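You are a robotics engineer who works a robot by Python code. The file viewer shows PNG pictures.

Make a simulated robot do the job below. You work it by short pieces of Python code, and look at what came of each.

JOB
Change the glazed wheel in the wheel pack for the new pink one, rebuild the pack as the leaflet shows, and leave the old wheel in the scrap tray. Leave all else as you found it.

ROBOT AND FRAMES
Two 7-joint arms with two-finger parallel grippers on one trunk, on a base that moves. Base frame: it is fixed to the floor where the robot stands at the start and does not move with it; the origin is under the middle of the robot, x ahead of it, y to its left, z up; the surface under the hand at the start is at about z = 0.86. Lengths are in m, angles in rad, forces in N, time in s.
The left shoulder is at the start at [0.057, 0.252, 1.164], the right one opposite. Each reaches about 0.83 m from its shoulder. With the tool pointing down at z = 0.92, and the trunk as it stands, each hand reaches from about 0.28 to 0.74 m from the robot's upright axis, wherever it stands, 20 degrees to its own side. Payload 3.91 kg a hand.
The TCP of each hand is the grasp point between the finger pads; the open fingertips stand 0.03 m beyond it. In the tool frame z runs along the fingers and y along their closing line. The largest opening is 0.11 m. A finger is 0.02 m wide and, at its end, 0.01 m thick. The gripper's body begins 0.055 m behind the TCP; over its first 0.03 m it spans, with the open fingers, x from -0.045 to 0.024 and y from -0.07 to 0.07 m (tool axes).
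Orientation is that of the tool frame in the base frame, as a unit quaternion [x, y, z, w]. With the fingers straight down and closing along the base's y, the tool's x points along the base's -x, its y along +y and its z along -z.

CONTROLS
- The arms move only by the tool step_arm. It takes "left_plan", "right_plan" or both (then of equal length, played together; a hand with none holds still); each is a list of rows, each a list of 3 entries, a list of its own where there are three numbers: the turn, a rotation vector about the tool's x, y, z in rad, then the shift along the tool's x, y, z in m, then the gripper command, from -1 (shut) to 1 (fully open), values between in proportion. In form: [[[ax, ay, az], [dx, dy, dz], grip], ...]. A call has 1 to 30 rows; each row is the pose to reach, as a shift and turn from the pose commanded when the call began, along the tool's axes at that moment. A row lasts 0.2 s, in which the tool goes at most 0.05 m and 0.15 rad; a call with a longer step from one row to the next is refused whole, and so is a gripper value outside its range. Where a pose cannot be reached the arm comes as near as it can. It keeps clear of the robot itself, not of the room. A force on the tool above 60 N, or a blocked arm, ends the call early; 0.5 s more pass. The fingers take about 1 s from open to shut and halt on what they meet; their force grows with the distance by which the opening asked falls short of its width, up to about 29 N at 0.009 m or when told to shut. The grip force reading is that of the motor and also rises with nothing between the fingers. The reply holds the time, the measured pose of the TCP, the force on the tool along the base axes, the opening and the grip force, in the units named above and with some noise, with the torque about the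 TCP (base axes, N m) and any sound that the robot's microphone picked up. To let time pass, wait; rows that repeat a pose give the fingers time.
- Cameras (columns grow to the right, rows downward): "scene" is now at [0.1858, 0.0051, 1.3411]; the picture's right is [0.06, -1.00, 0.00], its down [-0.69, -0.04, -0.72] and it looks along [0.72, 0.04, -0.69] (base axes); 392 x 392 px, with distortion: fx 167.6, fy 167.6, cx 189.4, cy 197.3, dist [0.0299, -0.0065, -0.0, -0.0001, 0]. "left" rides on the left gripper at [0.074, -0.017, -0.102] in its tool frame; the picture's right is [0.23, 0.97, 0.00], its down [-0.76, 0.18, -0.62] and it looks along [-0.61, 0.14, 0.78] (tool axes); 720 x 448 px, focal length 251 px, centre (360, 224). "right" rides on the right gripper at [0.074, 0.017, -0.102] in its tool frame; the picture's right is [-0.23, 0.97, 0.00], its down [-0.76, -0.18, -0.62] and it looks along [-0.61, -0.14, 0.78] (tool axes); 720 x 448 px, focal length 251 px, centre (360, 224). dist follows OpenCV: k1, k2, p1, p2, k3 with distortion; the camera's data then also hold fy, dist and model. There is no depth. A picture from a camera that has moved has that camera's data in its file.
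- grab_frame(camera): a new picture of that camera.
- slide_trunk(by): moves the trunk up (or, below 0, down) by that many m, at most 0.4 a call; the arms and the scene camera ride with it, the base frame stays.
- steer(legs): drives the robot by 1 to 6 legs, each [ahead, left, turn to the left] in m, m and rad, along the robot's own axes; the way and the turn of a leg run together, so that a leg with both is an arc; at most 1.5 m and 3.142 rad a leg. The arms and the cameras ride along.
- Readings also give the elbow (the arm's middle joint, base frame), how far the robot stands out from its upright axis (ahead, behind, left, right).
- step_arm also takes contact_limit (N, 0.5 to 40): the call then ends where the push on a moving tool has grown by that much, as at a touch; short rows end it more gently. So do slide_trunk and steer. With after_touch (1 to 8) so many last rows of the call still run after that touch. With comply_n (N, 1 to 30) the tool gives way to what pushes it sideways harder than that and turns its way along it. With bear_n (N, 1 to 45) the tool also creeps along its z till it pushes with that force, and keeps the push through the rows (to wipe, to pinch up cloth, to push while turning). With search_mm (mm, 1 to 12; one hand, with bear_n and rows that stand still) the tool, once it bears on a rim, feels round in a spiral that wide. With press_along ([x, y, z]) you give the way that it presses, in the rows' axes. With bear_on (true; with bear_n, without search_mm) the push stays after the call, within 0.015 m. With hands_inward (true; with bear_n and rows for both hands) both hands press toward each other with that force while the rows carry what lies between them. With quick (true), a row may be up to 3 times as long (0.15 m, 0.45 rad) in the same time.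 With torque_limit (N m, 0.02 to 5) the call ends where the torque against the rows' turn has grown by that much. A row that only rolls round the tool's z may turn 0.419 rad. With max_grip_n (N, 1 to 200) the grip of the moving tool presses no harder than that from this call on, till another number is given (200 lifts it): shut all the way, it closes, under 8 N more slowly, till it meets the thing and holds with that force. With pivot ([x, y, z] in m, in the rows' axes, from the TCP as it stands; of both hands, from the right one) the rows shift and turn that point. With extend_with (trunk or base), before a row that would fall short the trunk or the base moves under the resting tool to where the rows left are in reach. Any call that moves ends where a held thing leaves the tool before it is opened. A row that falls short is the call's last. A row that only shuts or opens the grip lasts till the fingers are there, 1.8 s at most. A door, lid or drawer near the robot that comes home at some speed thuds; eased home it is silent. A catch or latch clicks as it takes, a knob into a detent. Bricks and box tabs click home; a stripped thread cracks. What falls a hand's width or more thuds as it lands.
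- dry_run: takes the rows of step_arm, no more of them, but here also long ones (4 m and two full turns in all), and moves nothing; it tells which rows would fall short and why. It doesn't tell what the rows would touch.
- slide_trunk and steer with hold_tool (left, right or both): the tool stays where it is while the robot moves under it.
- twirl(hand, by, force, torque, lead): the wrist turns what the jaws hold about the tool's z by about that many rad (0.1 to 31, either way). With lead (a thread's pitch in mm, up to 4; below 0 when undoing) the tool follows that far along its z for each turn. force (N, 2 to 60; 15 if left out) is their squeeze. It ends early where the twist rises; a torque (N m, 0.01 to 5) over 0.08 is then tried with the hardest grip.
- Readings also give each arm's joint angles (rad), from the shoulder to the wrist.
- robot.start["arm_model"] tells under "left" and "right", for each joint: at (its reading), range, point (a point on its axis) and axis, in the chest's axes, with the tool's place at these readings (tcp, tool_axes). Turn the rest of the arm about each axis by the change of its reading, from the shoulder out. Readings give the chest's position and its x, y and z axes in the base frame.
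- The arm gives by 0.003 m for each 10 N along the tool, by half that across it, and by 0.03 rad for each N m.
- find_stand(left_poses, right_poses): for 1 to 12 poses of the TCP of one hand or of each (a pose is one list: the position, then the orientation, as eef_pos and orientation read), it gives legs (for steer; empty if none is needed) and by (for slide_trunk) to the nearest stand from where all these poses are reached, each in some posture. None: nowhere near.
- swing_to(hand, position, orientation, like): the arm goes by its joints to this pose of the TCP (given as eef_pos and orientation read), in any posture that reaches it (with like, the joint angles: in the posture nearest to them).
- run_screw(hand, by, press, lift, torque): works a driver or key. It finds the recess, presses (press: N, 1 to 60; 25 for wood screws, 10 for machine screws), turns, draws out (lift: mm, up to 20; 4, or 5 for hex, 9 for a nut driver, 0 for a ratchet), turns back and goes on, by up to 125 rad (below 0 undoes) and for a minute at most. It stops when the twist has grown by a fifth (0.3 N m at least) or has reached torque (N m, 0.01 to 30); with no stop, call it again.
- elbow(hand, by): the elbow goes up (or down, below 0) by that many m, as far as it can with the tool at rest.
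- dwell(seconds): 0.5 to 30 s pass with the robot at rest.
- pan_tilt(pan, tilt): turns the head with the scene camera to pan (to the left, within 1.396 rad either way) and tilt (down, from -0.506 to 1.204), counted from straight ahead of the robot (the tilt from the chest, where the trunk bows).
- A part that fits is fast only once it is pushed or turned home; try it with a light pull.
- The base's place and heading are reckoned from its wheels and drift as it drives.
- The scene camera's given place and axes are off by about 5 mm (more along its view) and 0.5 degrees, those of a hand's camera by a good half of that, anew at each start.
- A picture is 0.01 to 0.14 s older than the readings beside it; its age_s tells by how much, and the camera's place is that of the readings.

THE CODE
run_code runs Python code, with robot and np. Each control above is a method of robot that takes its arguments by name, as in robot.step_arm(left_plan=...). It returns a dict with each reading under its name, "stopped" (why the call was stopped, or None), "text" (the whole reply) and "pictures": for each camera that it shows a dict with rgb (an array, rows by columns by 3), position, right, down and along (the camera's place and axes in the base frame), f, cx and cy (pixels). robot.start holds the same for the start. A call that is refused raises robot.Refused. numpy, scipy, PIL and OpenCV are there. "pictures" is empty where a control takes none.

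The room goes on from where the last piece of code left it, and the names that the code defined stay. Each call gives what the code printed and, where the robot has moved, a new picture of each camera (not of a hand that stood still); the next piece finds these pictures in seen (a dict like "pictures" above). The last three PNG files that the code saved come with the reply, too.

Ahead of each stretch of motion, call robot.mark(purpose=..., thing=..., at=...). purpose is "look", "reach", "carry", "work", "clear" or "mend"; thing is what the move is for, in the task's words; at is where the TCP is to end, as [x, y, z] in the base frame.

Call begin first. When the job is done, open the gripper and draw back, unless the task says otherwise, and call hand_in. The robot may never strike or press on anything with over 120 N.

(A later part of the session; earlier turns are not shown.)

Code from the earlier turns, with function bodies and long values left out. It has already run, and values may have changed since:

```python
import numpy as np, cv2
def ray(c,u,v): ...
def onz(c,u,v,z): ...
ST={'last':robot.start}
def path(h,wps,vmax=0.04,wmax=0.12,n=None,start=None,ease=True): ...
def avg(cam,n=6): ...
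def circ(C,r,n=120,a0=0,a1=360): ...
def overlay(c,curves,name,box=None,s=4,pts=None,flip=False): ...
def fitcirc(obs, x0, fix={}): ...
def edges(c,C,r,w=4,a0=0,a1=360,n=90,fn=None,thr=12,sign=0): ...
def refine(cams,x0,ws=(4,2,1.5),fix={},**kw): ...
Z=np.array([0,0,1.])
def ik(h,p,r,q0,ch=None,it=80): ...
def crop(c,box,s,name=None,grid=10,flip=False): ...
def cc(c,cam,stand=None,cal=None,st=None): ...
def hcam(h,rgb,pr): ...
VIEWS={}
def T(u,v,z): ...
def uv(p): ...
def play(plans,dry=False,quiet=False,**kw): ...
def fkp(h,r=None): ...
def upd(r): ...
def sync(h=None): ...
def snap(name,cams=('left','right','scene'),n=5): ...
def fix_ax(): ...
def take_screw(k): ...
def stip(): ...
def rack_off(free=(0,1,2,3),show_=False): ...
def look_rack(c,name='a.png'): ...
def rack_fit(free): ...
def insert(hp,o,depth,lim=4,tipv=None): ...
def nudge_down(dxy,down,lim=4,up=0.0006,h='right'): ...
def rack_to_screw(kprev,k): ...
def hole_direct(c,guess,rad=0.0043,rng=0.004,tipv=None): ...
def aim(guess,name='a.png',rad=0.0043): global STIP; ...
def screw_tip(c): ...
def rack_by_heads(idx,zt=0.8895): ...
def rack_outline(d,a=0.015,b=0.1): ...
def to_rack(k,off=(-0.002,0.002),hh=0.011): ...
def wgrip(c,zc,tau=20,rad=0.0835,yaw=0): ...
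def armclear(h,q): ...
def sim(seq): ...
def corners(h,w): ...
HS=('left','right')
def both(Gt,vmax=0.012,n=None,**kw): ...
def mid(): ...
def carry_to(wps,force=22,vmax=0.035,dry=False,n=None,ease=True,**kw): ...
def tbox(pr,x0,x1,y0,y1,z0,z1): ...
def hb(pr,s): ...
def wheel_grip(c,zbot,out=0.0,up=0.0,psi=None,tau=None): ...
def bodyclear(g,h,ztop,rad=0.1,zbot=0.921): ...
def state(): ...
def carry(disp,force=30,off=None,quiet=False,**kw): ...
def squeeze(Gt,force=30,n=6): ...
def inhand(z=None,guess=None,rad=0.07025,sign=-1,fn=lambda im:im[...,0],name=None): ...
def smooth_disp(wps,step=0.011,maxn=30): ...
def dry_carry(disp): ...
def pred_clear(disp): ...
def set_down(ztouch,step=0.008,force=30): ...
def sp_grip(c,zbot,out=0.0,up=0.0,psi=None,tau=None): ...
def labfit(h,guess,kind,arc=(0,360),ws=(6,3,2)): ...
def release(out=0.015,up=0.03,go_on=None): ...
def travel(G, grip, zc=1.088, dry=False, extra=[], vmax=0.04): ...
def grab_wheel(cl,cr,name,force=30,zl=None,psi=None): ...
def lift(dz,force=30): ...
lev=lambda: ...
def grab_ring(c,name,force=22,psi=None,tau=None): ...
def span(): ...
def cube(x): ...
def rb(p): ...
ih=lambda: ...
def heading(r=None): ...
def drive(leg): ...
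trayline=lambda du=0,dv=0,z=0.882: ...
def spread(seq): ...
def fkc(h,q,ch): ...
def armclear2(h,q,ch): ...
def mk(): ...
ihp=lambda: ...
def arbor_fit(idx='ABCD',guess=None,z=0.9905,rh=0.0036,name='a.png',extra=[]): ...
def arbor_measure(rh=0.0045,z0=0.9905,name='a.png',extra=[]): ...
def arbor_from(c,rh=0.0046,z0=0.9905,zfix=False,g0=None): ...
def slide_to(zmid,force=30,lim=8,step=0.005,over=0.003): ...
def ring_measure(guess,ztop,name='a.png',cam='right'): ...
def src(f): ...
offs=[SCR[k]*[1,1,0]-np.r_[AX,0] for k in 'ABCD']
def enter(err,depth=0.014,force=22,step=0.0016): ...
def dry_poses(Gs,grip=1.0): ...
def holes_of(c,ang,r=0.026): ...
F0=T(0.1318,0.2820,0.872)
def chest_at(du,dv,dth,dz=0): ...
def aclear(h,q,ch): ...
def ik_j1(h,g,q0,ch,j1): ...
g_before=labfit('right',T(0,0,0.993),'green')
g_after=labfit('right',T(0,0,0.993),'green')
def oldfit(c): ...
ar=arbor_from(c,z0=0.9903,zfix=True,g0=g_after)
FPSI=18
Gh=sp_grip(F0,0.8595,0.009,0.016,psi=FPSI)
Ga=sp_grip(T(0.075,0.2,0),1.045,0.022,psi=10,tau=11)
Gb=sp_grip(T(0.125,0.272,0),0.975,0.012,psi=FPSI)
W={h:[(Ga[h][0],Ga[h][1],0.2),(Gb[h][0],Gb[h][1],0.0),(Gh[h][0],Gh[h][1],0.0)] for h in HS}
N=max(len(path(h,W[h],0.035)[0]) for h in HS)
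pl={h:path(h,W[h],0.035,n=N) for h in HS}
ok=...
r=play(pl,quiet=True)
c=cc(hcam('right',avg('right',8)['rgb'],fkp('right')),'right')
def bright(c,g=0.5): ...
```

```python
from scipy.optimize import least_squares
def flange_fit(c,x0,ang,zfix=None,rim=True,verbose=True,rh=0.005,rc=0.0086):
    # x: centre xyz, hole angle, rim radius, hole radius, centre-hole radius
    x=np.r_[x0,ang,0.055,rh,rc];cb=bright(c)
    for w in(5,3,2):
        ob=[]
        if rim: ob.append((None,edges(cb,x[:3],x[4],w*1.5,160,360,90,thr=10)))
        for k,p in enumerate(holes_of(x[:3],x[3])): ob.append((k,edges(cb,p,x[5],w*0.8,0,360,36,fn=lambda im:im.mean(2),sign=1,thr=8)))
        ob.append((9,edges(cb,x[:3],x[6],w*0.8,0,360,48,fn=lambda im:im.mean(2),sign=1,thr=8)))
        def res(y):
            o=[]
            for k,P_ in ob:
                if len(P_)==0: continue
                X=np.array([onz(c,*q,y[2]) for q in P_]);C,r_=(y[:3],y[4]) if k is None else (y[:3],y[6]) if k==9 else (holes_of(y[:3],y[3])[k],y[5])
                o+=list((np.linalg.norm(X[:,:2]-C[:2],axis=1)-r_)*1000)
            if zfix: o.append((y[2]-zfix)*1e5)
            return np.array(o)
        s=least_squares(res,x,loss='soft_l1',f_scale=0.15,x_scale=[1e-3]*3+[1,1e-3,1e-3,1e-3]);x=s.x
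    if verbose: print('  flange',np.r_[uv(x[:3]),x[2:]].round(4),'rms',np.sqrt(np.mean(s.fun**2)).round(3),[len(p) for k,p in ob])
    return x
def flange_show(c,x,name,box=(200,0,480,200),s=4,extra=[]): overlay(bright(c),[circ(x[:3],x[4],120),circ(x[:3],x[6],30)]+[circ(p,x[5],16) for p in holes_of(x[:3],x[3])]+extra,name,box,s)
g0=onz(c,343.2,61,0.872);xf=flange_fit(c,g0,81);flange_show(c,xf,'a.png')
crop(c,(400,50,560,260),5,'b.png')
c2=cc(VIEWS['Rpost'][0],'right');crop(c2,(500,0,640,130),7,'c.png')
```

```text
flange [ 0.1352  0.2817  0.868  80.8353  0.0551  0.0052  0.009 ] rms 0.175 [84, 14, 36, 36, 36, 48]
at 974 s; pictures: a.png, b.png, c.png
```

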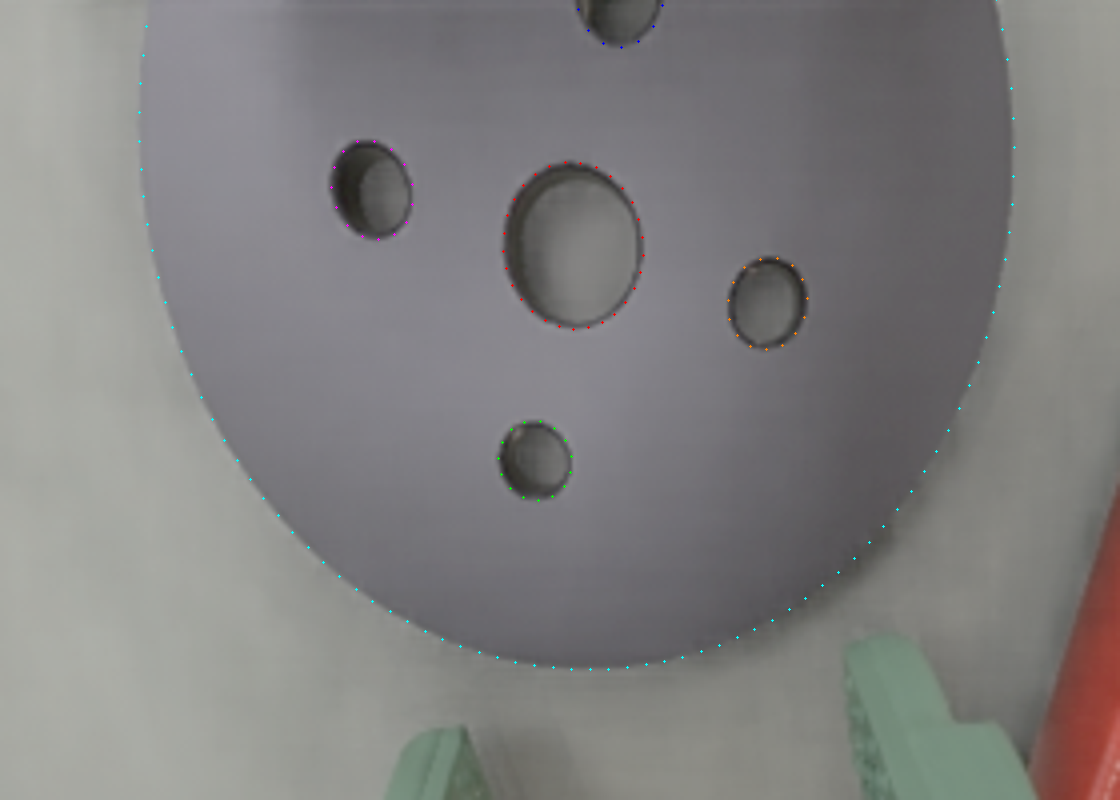

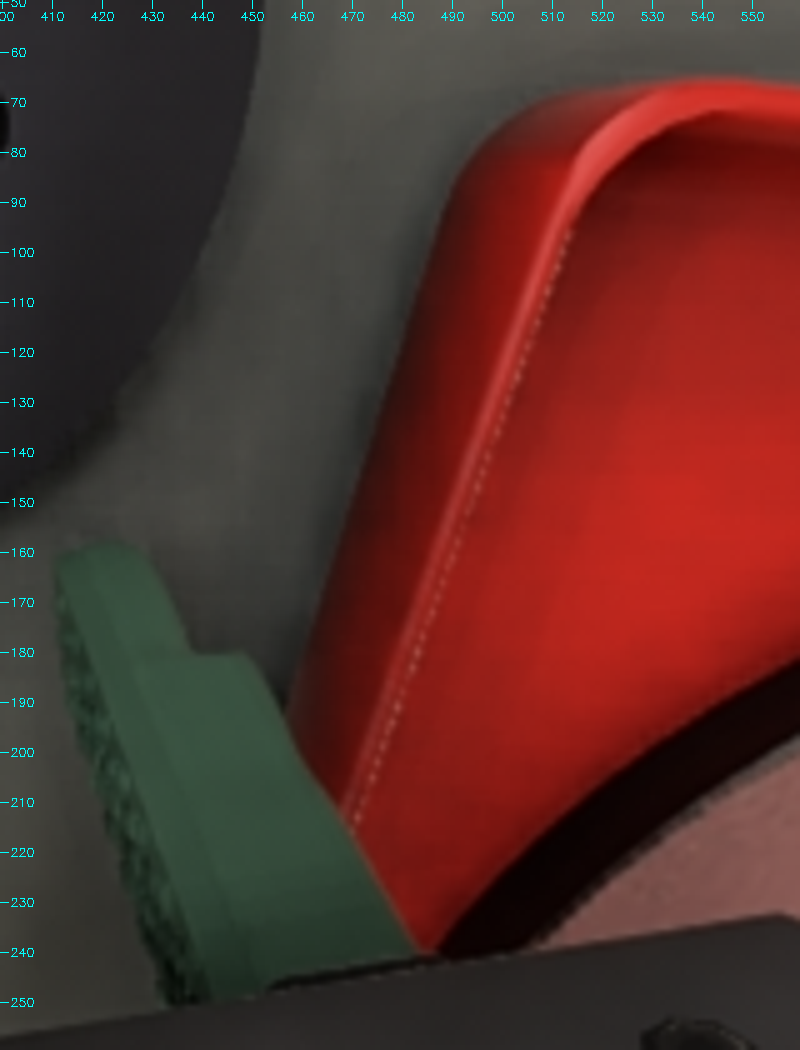

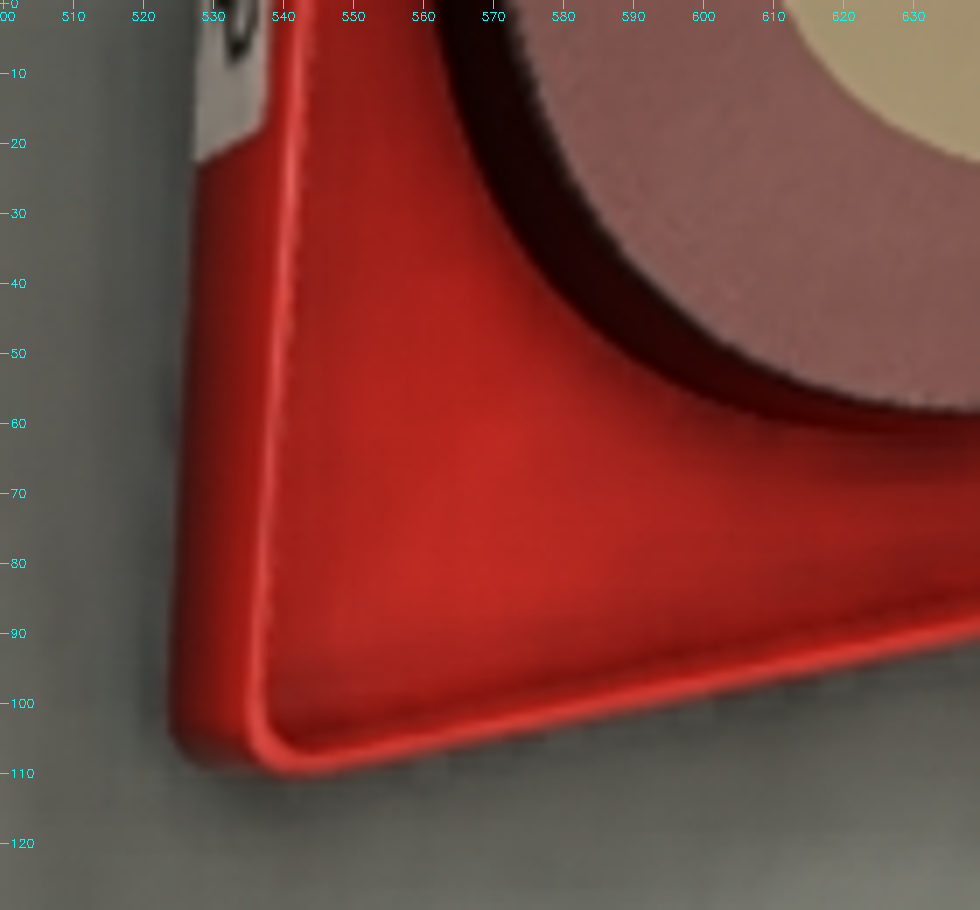

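```python
print('base',[uv(onz(c,*p,0.858)).round(4) for p in((458,188),(475,135),(488,92))])
for z in(0.875,0.88,0.885): print(z,[uv(onz(c,*p,z)).round(4) for p in((466,210),(490,145),(509,95))],[uv(onz(c2,*p,z)).round(4) for p in((535,95),(541,10))])
print('base2',[uv(onz(c2,*p,0.858)).round(4) for p in((524,95),(527.5,25))])
p,q=fkp('right')
for px in((411,161),(420,158),(428,160),(438,179),(449,180),(460,200),(484,240)):
    o_,d_=ray(c,*px);o_=q.inv().apply(o_-p);d_=q.inv().apply(d_);X=o_+d_*(0.01-o_[0])/d_[0];print(px,(X*1000).round(1))
g=sp_grip(xf[:3],0.858,0.003,psi=FPSI)['right']
for y,z in((0.0275+0.009,0.03),(0.0275+0.015,0.012),(0.0275+0.017,0.0),(0.0275+0.02,-0.02)):
    for xx in(-0.01,0.01):
        X=[g[0]+g[1].apply([xx,s*y,z]) for s in(1,-1)];X=max(X,key=lambda X:uv(X)[0]);print(xx,y,z,uv(X).round(4),X[2].round(4))
```

```text
base [array([0.2158, 0.2162]), array([0.2167, 0.2509]), array([0.2169, 0.2743])]
0.875 [array([0.218 , 0.2082]), array([0.2196, 0.2488]), array([0.2209, 0.2738])] [array([0.2162, 0.044 ]), array([0.218 , 0.1236])]
0.88 [array([0.2157, 0.2104]), array([0.2173, 0.2497]), array([0.2185, 0.2738])] [array([0.2136, 0.0444]), array([0.2153, 0.1228])]
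0.885 [array([0.2134, 0.2127]), array([0.2149, 0.2505]), array([0.2161, 0.2738])] [array([0.2109, 0.0448]), array([0.2126, 0.122 ])]
base2 [array([0.2128, 0.0455]), array([0.214 , 0.1159])]
(411, 161) [10.  28.5 28.5]
(420, 158) [10.  33.7 29.8]
(428, 160) [10.  37.2 25.3]
(438, 179) [10.  37.4  3.7]
(449, 180) [10.  41.7  0.9]
(460, 200) [ 10.   41.5 -16. ]
(484, 240) [ 10.   41.9 -40.7]
-0.01 0.0365 0.03 [0.1917 0.2261] 0.859
0.01 0.0365 0.03 [0.1856 0.2449] 0.8621
-0.01 0.042499999999999996 0.012 [0.1983 0.2253] 0.8768
0.01 0.042499999999999996 0.012 [0.1922 0.244 ] 0.8799
-0.01 0.0445 0.0 [0.2007 0.2241] 0.8886
0.01 0.0445 0.0 [0.1946 0.2429] 0.8918
-0.01 0.0475 -0.02 [0.2046 0.222 ] 0.9084
0.01 0.0475 -0.02 [0.1985 0.2408] 0.9115
at 974 s; pictures: none, as the robot has not moved
```

```python
cF=np.r_[xf[:2],0.858]
Gt=sp_grip(cF,cF[2],0.003,psi=FPSI);Gd={h:(Gt[h][0]-0.002*Z,Gt[h][1]) for h in HS};Gv={h:(Gt[h][0]+0.008*Z,Gt[h][1]) for h in HS}
r=play({h:path(h,[Gv[h],Gd[h]],n=7,ease=False) for h in HS},contact_limit=3,quiet=True);print(r['stopped']);state()
print({h:corners(h,0.055).mean(0)[2].round(4) for h in HS})
```

```text
stopped in row 7 (left hand): the force on the tool changed by as much as was asked; the commanded pose now lies on the row's line, as far along as the tool got
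  mid [0.1364 0.2827 0.8631] span 0.1024 dz 0.0003 db 0.0019 F baz {'left': [-0.2, 0.7, 1.1], 'right': [0.6, -0.5, -0.6]} open 0.0555 0.0552 elbz 1.0673 1.1286
{'left': np.float64(0.8632), 'right': np.float64(0.863)}
at 976 s; pictures: scene, right, left
```

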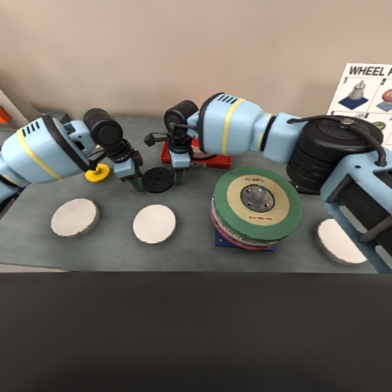

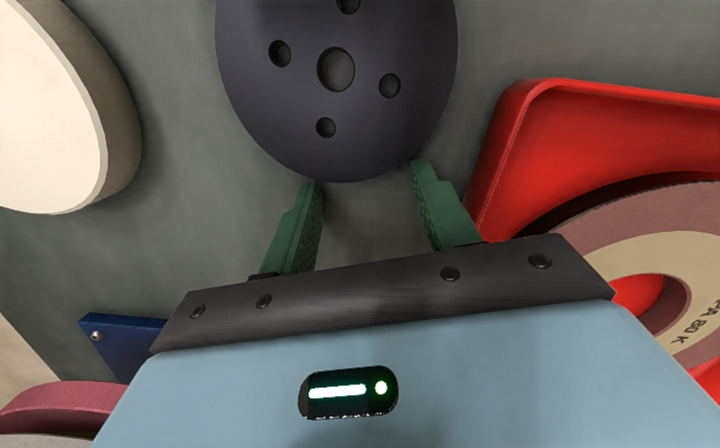

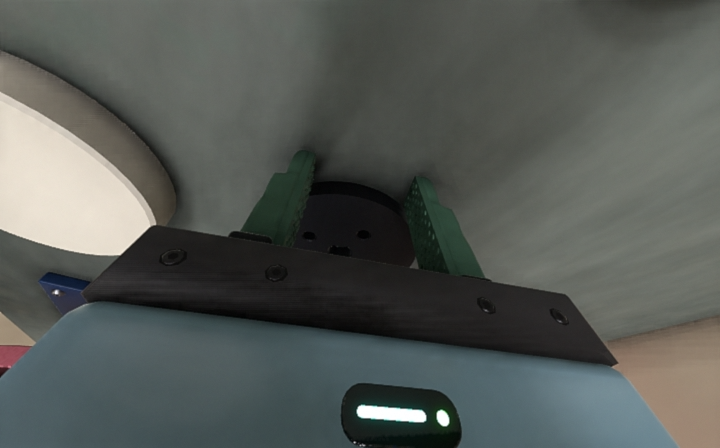

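```python
c=cc(hcam('right',avg('right',6)['rgb'],fkp('right')),'right');xf=flange_fit(c,xf[:3],xf[3]);print('top - right corner',xf[2]-corners('right',0.055).mean(0)[2])
Gt=sp_grip(np.r_[xf[:2],0.858],0.858,0.003,psi=FPSI)
Gt={'left':(np.r_[Gt['left'][0][:2],fkp('left')[0][2]],Gt['left'][1]),'right':(np.r_[Gt['right'][0][:2],fkp('right')[0][2]-0.0008],Gt['right'][1])}
robot.mark(purpose='work',thing='flange',at=list(Gt['right'][0]))
r=squeeze(Gt,35,6)
c=cc(hcam('right',avg('right',6)['rgb'],fkp('right')),'right');xf=flange_fit(c,xf[:3],xf[3]);print('top - corners',[xf[2]-corners(h,0.055).mean(0)[2] for h in HS],(xf[:3]-mid())*1000)
crop(bright(cc(hcam('left',avg('left',6)['rgb'],fkp('left')),'left')),(260,130,460,270),5,'a.png')
```

```text
flange [ 0.135   0.282   0.8687 80.9379  0.055   0.0052  0.009 ] rms 0.146 [84, 16, 36, 36, 36, 48]
top - right corner 0.005714593325645501
t 977.7 None None []
  mid [0.1374 0.2818 0.8626] span 0.095 dz -0.0 db -0.0005 F baz {'left': [0.2, 36.0, 3.8], 'right': [-4.8, -33.7, 9.1]} open 0.0562 0.0562 elbz 1.0653 1.133
  flange [ 0.1375  0.2805  0.8686 81.6301  0.055   0.0052  0.009 ] rms 0.101 [89, 22, 36, 34, 36, 48]
top - corners [np.float64(0.006009078832534875), np.float64(0.005987238131331174)] [-0.1183 -1.2747  5.9982]
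at 978 s; pictures: scene, right, left, a.png
```

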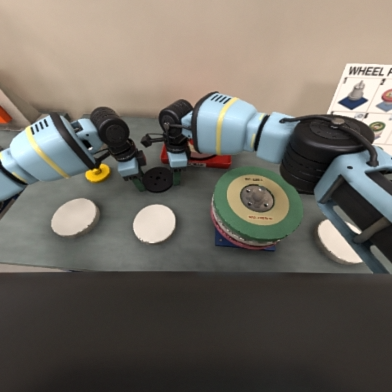

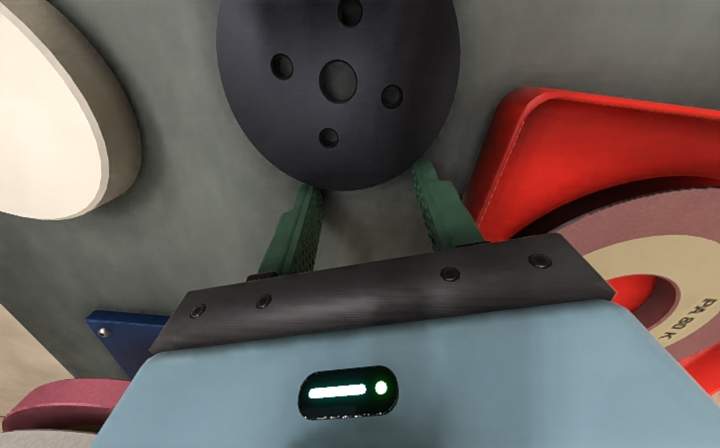

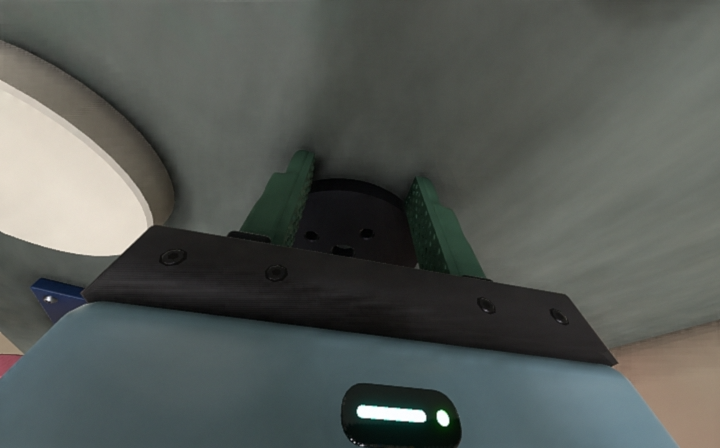

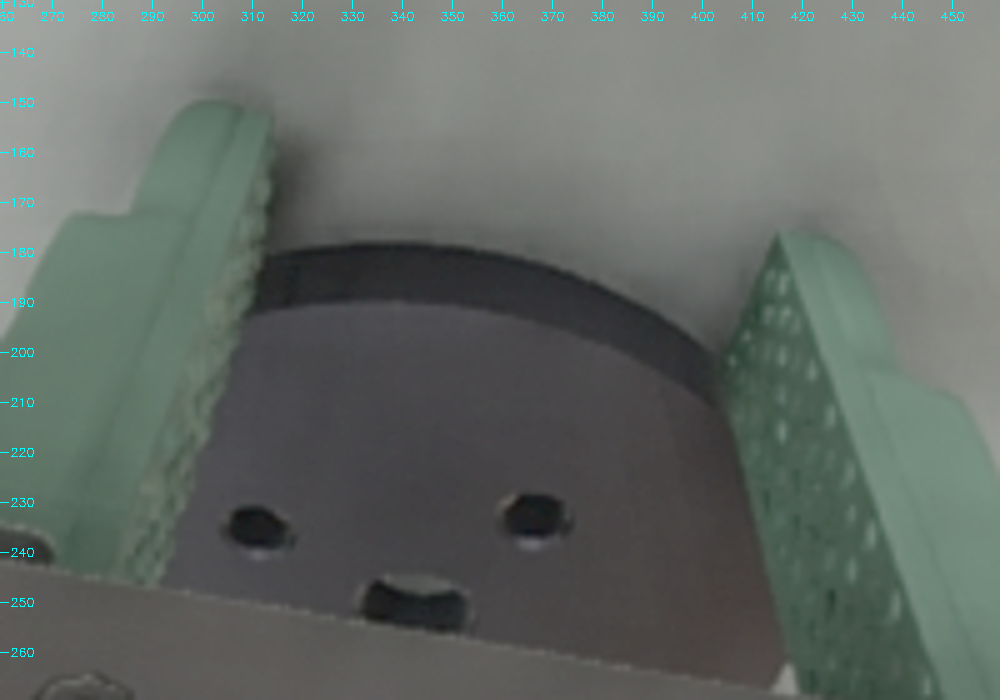

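```python
m=mid()
robot.mark(purpose='carry',thing='flange',at=list(fkp('right')[0]+T(0,0,1.0)-m))
r=carry([Z*z for z in np.cumsum([0.001,0.002,0.003,0.003,0.004,0.004,0.003,0.002])],35)
def fl_inhand():
    global xf,frel
    c=cc(hcam('right',avg('right',5)['rgb'],fkp('right')),'right');xf=flange_fit(c,mid()+frel,xf[3]);frel=xf[:3]-mid();p,q=fkp('right')
    print('  rel mid',frel*1000,'in right tool',q.inv().apply(xf[:3]-p)*1000);return c
frel=xf[:3]-m;c=fl_inhand()
m=mid()
dall=[m+[0,0,0.03],T(0.122,0.25,0.96),T(0.09,0.185,1.025),T(0.045,0.095,1.046),T(0,0,1.044)]
dd=[p_-m for p_ in dall];dry_carry(dd)
for k in range(1,6): pred_clear(dd[:k])
```

```text
t 979.8 None None []
  mid [0.1388 0.2808 0.8801] span 0.0941 dz -0.0006 db 0.0 F baz {'left': [0.5, 34.0, -3.6], 'right': [-0.8, -34.6, -3.8]} open 0.0561 0.0562 elbz 1.0752 1.1398
  flange [ 0.1384  0.2797  0.8868 81.8294  0.0547  0.0051  0.009 ] rms 0.113 [88, 24, 36, 36, 36, 48]
  rel mid [-0.6115 -0.9341  6.7096] in right tool [56.5862 -0.3326 28.3154]
5 every row is in reach
left [ 1.66  0.61 -1.23  1.63  1.35 -1.64 -0.38] (np.float64(0.237), array([0.64, 0.69, 1.09]), array([0.81, 0.44, 1.13]))
right [ 1.95 -0.01 -1.66  1.03 -1.47  1.41 -0.77] (np.float64(0.059), array([0.62, 0.05, 1.16]), array([0.83, 0.28, 1.13]))
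left [ 1.73  0.56 -1.2   1.71  1.41 -1.73 -0.26] (np.float64(0.234), array([0.65, 0.68, 1.1 ]), array([0.79, 0.41, 1.18]))
right [ 2.04  0.12 -1.63  1.25 -1.44  1.46 -0.68] (np.float64(0.095), array([0.62, 0.01, 1.19]), array([0.81, 0.25, 1.18]))
left [ 1.83  0.42 -1.15  1.76  1.5  -1.84 -0.04] (np.float64(0.233), array([0.67, 0.63, 1.13]), array([0.74, 0.35, 1.24]))
right [ 2.14  0.35 -1.57  1.55 -1.36  1.55 -0.59] (np.float64(0.145), array([ 0.59, -0.06,  1.22]), array([0.76, 0.19, 1.24]))
left [ 1.87  0.2  -1.16  1.78  1.52 -1.88  0.2 ] (np.float64(0.208), array([0.68, 0.56, 1.14]), array([0.68, 0.27, 1.26]))
right [ 2.19  0.64 -1.54  1.88 -1.3   1.58 -0.55] (np.float64(0.168), array([ 0.54, -0.15,  1.23]), array([0.7 , 0.12, 1.26]))
left [ 1.9  -0.05 -1.21  1.71  1.49 -1.85  0.38] (np.float64(0.175), array([0.67, 0.47, 1.15]), array([0.62, 0.19, 1.26]))
right [ 2.21  0.96 -1.53  2.14 -1.28  1.61 -0.6 ] (np.float64(0.177), array([ 0.46, -0.22,  1.22]), array([0.63, 0.03, 1.26]))
at 980 s; pictures: scene, right, left
```

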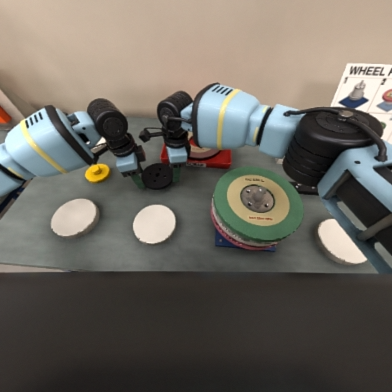

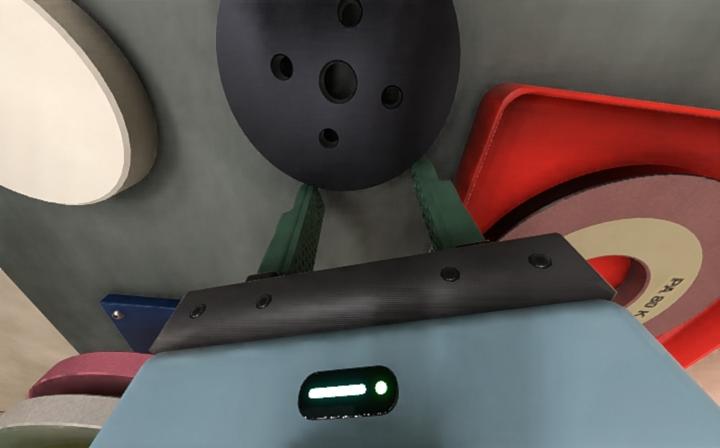

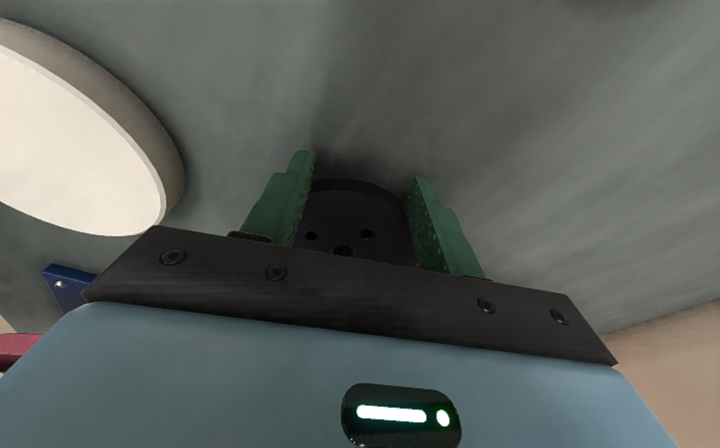

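```python
d=smooth_disp([m+[0,0,0.03],T(0.124,0.252,0.96),T(0.09,0.185,1.025)],step=0.0075);print(len(d),np.linalg.norm(np.diff(d,axis=0),axis=1).max())
r=carry(d,35)
c=fl_inhand();print(ST['last']['left_joint angles'],ST['last']['right_joint angles'])
```

```text
29 0.007882412948212304
t 986.0 None None []
  mid [0.0883 0.1845 1.0257] span 0.0949 dz 0.0008 db -0.0001 F baz {'left': [1.3, 34.3, -4.5], 'right': [-1.7, -34.6, -3.8]} open 0.0564 0.0564 elbz 1.1332 1.2164
  flange [ 0.0883  0.1831  1.0309 81.6694  0.0551  0.0054  0.0092] rms 0.145 [87, 25, 36, 36, 36, 48]
  rel mid [-0.3566 -1.4492  5.2042] in right tool [56.3919 -0.3525 29.3099]
[1.824, 0.421, -1.143, 1.77, 1.501, -1.848, -0.044] [2.129, 0.351, -1.55, 1.56, -1.372, 1.557, -0.581]
at 986 s; pictures: scene, right, left
```

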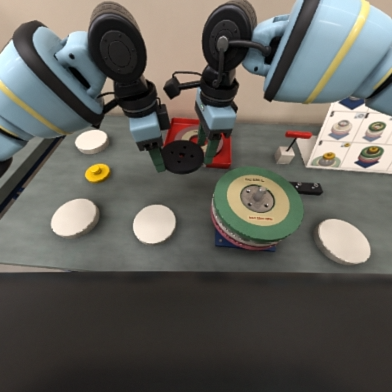

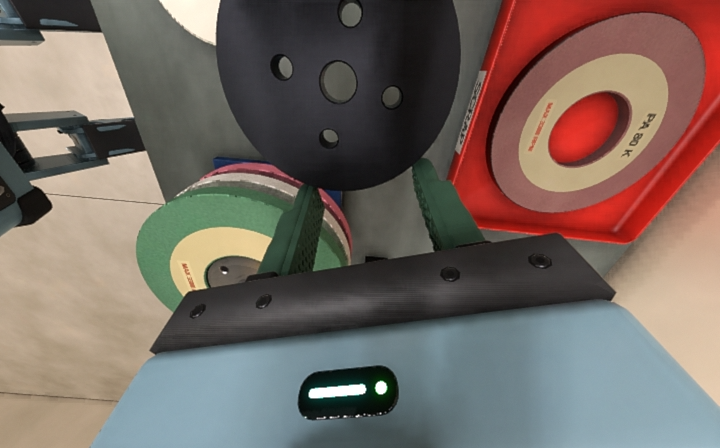

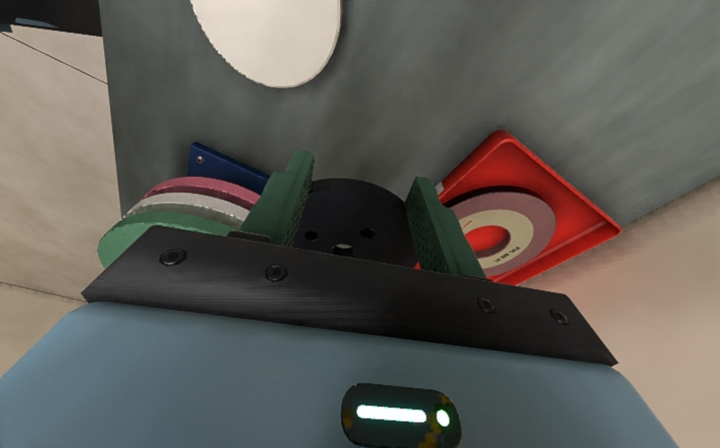

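```python
o=-frel*[1,1,0]+T(-0.0002,-0.001,0)-T(0,0,0)
d=smooth_disp([T(0.055,0.113,1.045)+o,T(0.01,0.02,1.046)+o,T(0,0,1.039)+o],step=0.008);print(len(d),np.linalg.norm(np.diff(d,axis=0),axis=1).max())
r=carry(d,35)
c=fl_inhand()
cb=bright(c);flange_show(c,xf,'a.png',extra=[circ(T(0,-0.001,1.028),0.0057,24),circ(T(0,-0.001,0.993),0.1,200)],box=(190,0,490,220))
crop(cb,(310,55,370,110),16,'b.png')
```

```text
29 0.008136474857673593
t 992.3 None None []
  mid [-0.0022  0.0015  1.0397] span 0.0935 dz 0.0005 db -0.0002 F baz {'left': [3.0, 36.0, -4.6], 'right': [-3.0, -34.7, -4.9]} open 0.0565 0.0565 elbz 1.1476 1.2001
  flange [-0.0026  0.0006  1.0455 81.9471  0.0549  0.0054  0.0092] rms 0.145 [89, 25, 36, 36, 34, 39]
  rel mid [-0.5732 -0.7836  5.8161] in right tool [56.4301 -0.3504 29.0842]
at 992 s; pictures: scene, right, left, a.png, b.png
```

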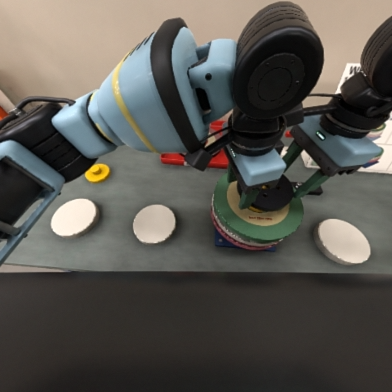

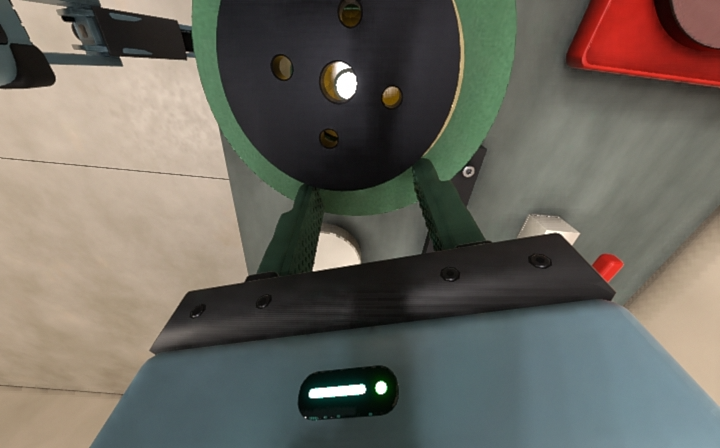

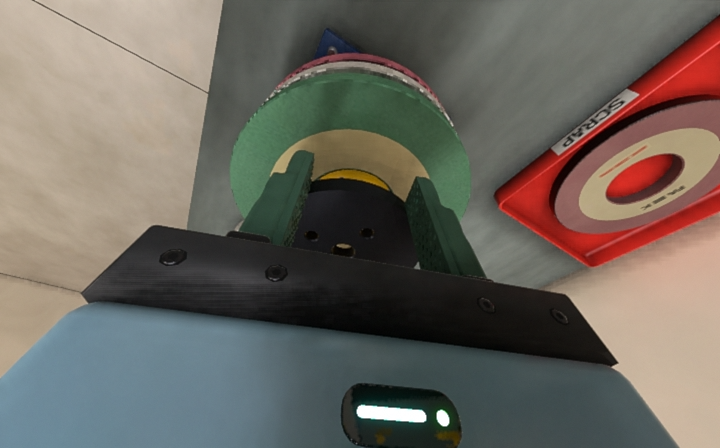

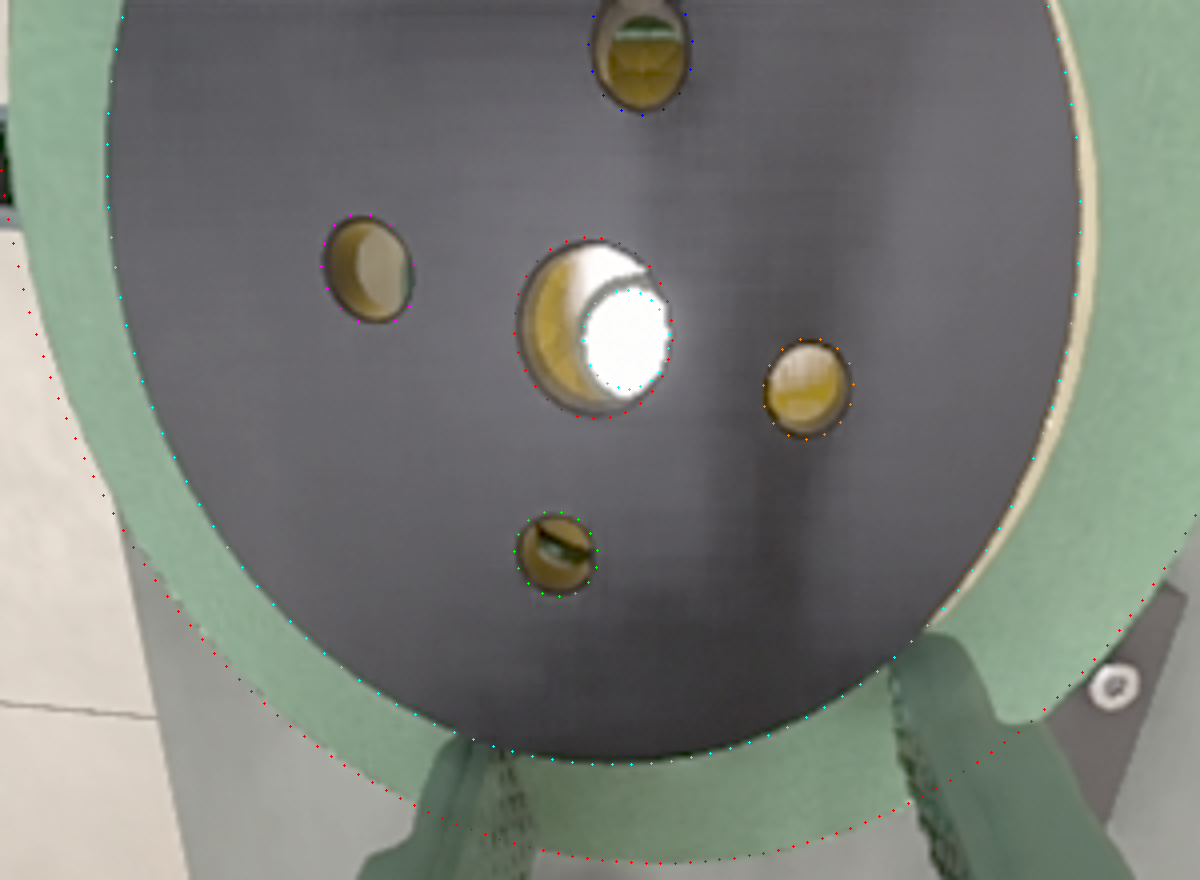

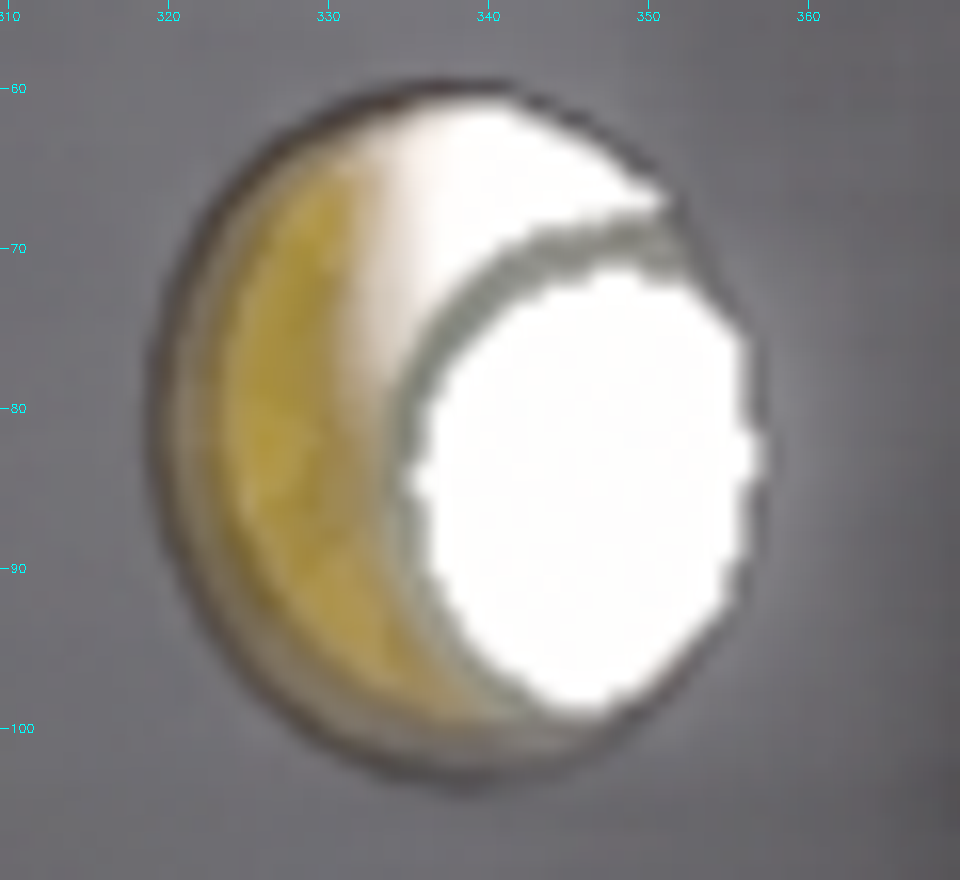

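```python
P_=np.array([(347.5,71.3),(342,73.0),(338,76.5),(336,81),(335.5,85),(336.3,90),(339,94.5),(342,97.5)])
xs,e=fitcirc([(c,P_)],np.r_[T(0,-0.001,1.028),0.0058],{2:1.028});print(uv(xs),xs[3],e)
xg_,e,n=refine([(c,150,380)],[*T(0,-0.001,0.993),0.1],ws=(4,2),fix={2:0.993,3:0.1},fn=lambda im:im[...,1]-im[...,0],sign=-1,thr=10);print(uv(xg_),e,n)
err=(xf[:3]-xs[:3])*[1,1,0];print(err*1000)
L=lev()
r=carry([np.zeros(3),np.zeros(3),-Z*0.001,-Z*0.002],35,{h:-err+L[h]*0.5 for h in HS},_n=3)
c=fl_inhand()
xs0=xs.copy();crop(bright(c),(310,55,370,110),16,'b.png')
overlay(bright(c),[circ(xs0[:3],xs0[3],40),circ(np.r_[xf[:2],1.028],xs0[3],40)],'a.png',(310,55,370,110),16)
```

```text
[ 0.0009 -0.0013] 0.006457634271332168 0.02963114463340466
[ 0.0012 -0.001 ] 0.24 [71]
[-2.9964  2.6771  0.    ]
t 993.5 None None []
  mid [ 0.0016 -0.0005  1.0382] span 0.094 dz -0.0003 db -0.0002 F baz {'left': [1.9, 35.1, -4.0], 'right': [-1.8, -35.3, -4.8]} open 0.0565 0.0565 elbz 1.1492 1.2046
  flange [ 0.0015 -0.0016  1.044  81.5949  0.055   0.0053  0.0091] rms 0.168 [89, 25, 35, 36, 36, 40]
  rel mid [-0.3098 -1.0039  5.7689] in right tool [56.3829 -0.3022 29.5792]
at 994 s; pictures: scene, right, left, b.png, a.png
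```

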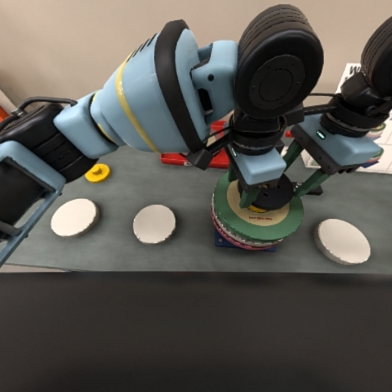

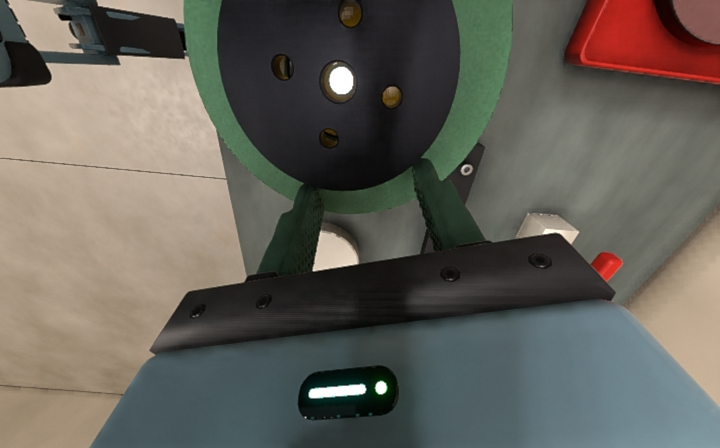

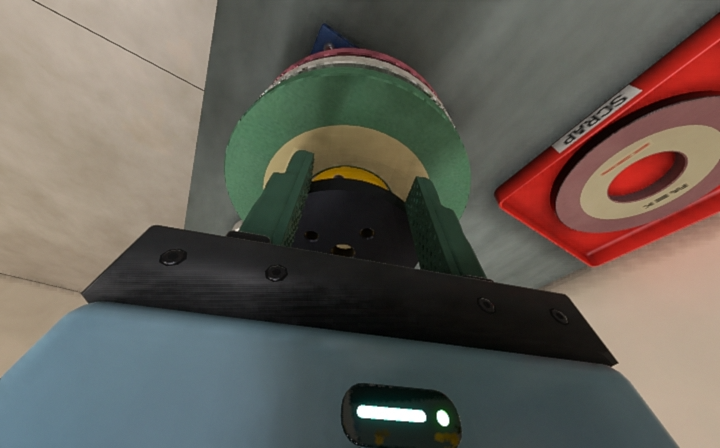

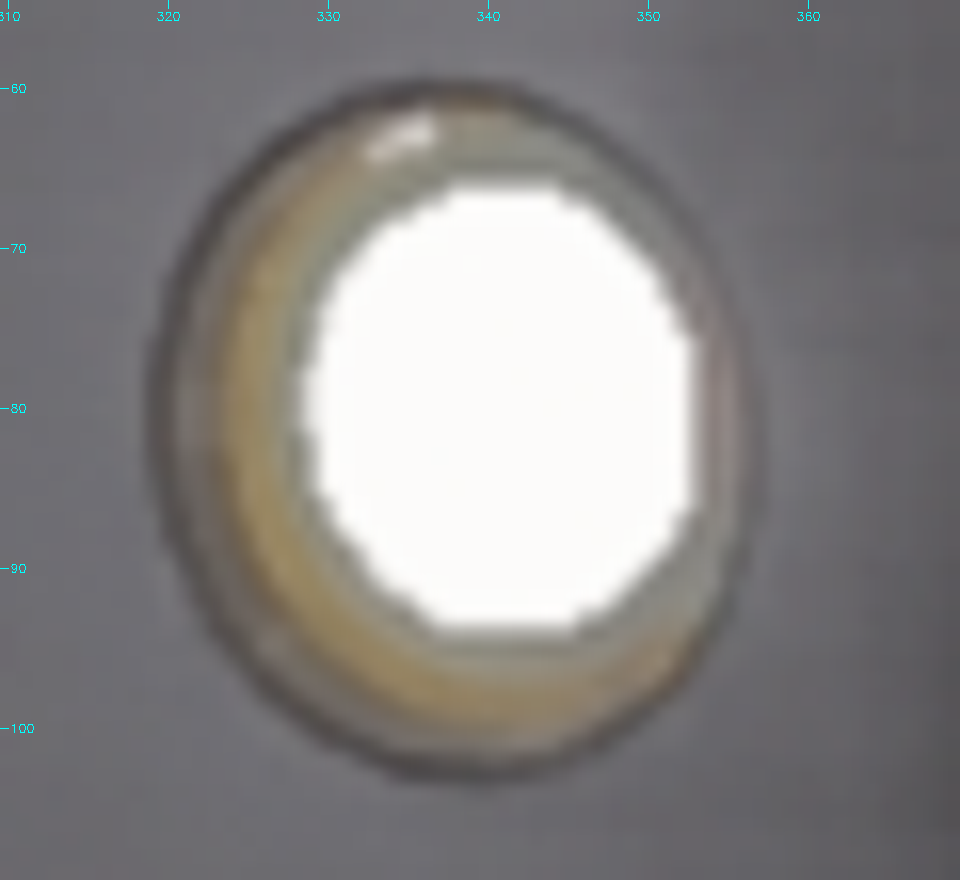

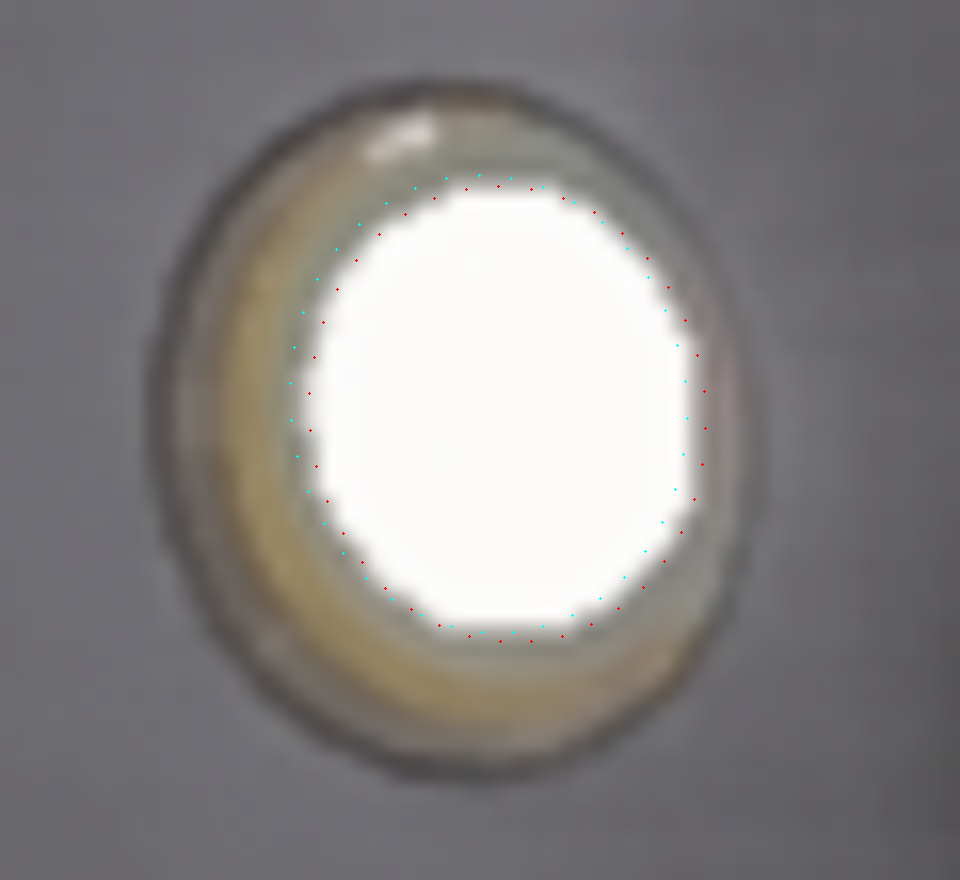

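```python
r=enter(T(0.0002,-0.0002,0)-T(0,0,0),0.016,35)
if not r['stopped']:
    r=slide_to(0.998,35,lim=8,step=0.004)
c=fl_inhand();flange_show(c,xf,'a.png',box=(190,0,490,220))
```

```text
t 995.9 None None []
  mid [ 0.0011 -0.0006  1.0217] span 0.0935 dz -0.0004 db -0.0005 F baz {'left': [2.0, 33.8, -4.7], 'right': [-2.6, -34.7, -3.7]} open 0.0566 0.0566 elbz 1.137 1.194
t 998.3 stopped in row 10 (left hand): the force on the tool changed by as much as was asked; the commanded pose now lies on the row's line, as far along as the tool got None []
  mid [0.0007 0.0003 0.9985] span 0.0952 dz -0.0009 db -0.0004 F baz {'left': [-0.1, 2.3, 0.2], 'right': [0.1, -2.6, 0.0]} open 0.0556 0.0553 elbz 1.1241 1.1822
  flange [ 0.0007 -0.0007  1.0049 81.7011  0.055   0.0054  0.0092] rms 0.107 [89, 22, 31, 34, 36, 21]
  rel mid [-0.1926 -0.9939  6.3481] in right tool [56.9939 -0.1692 29.0157]
at 998 s; pictures: scene, right, left, a.png
```

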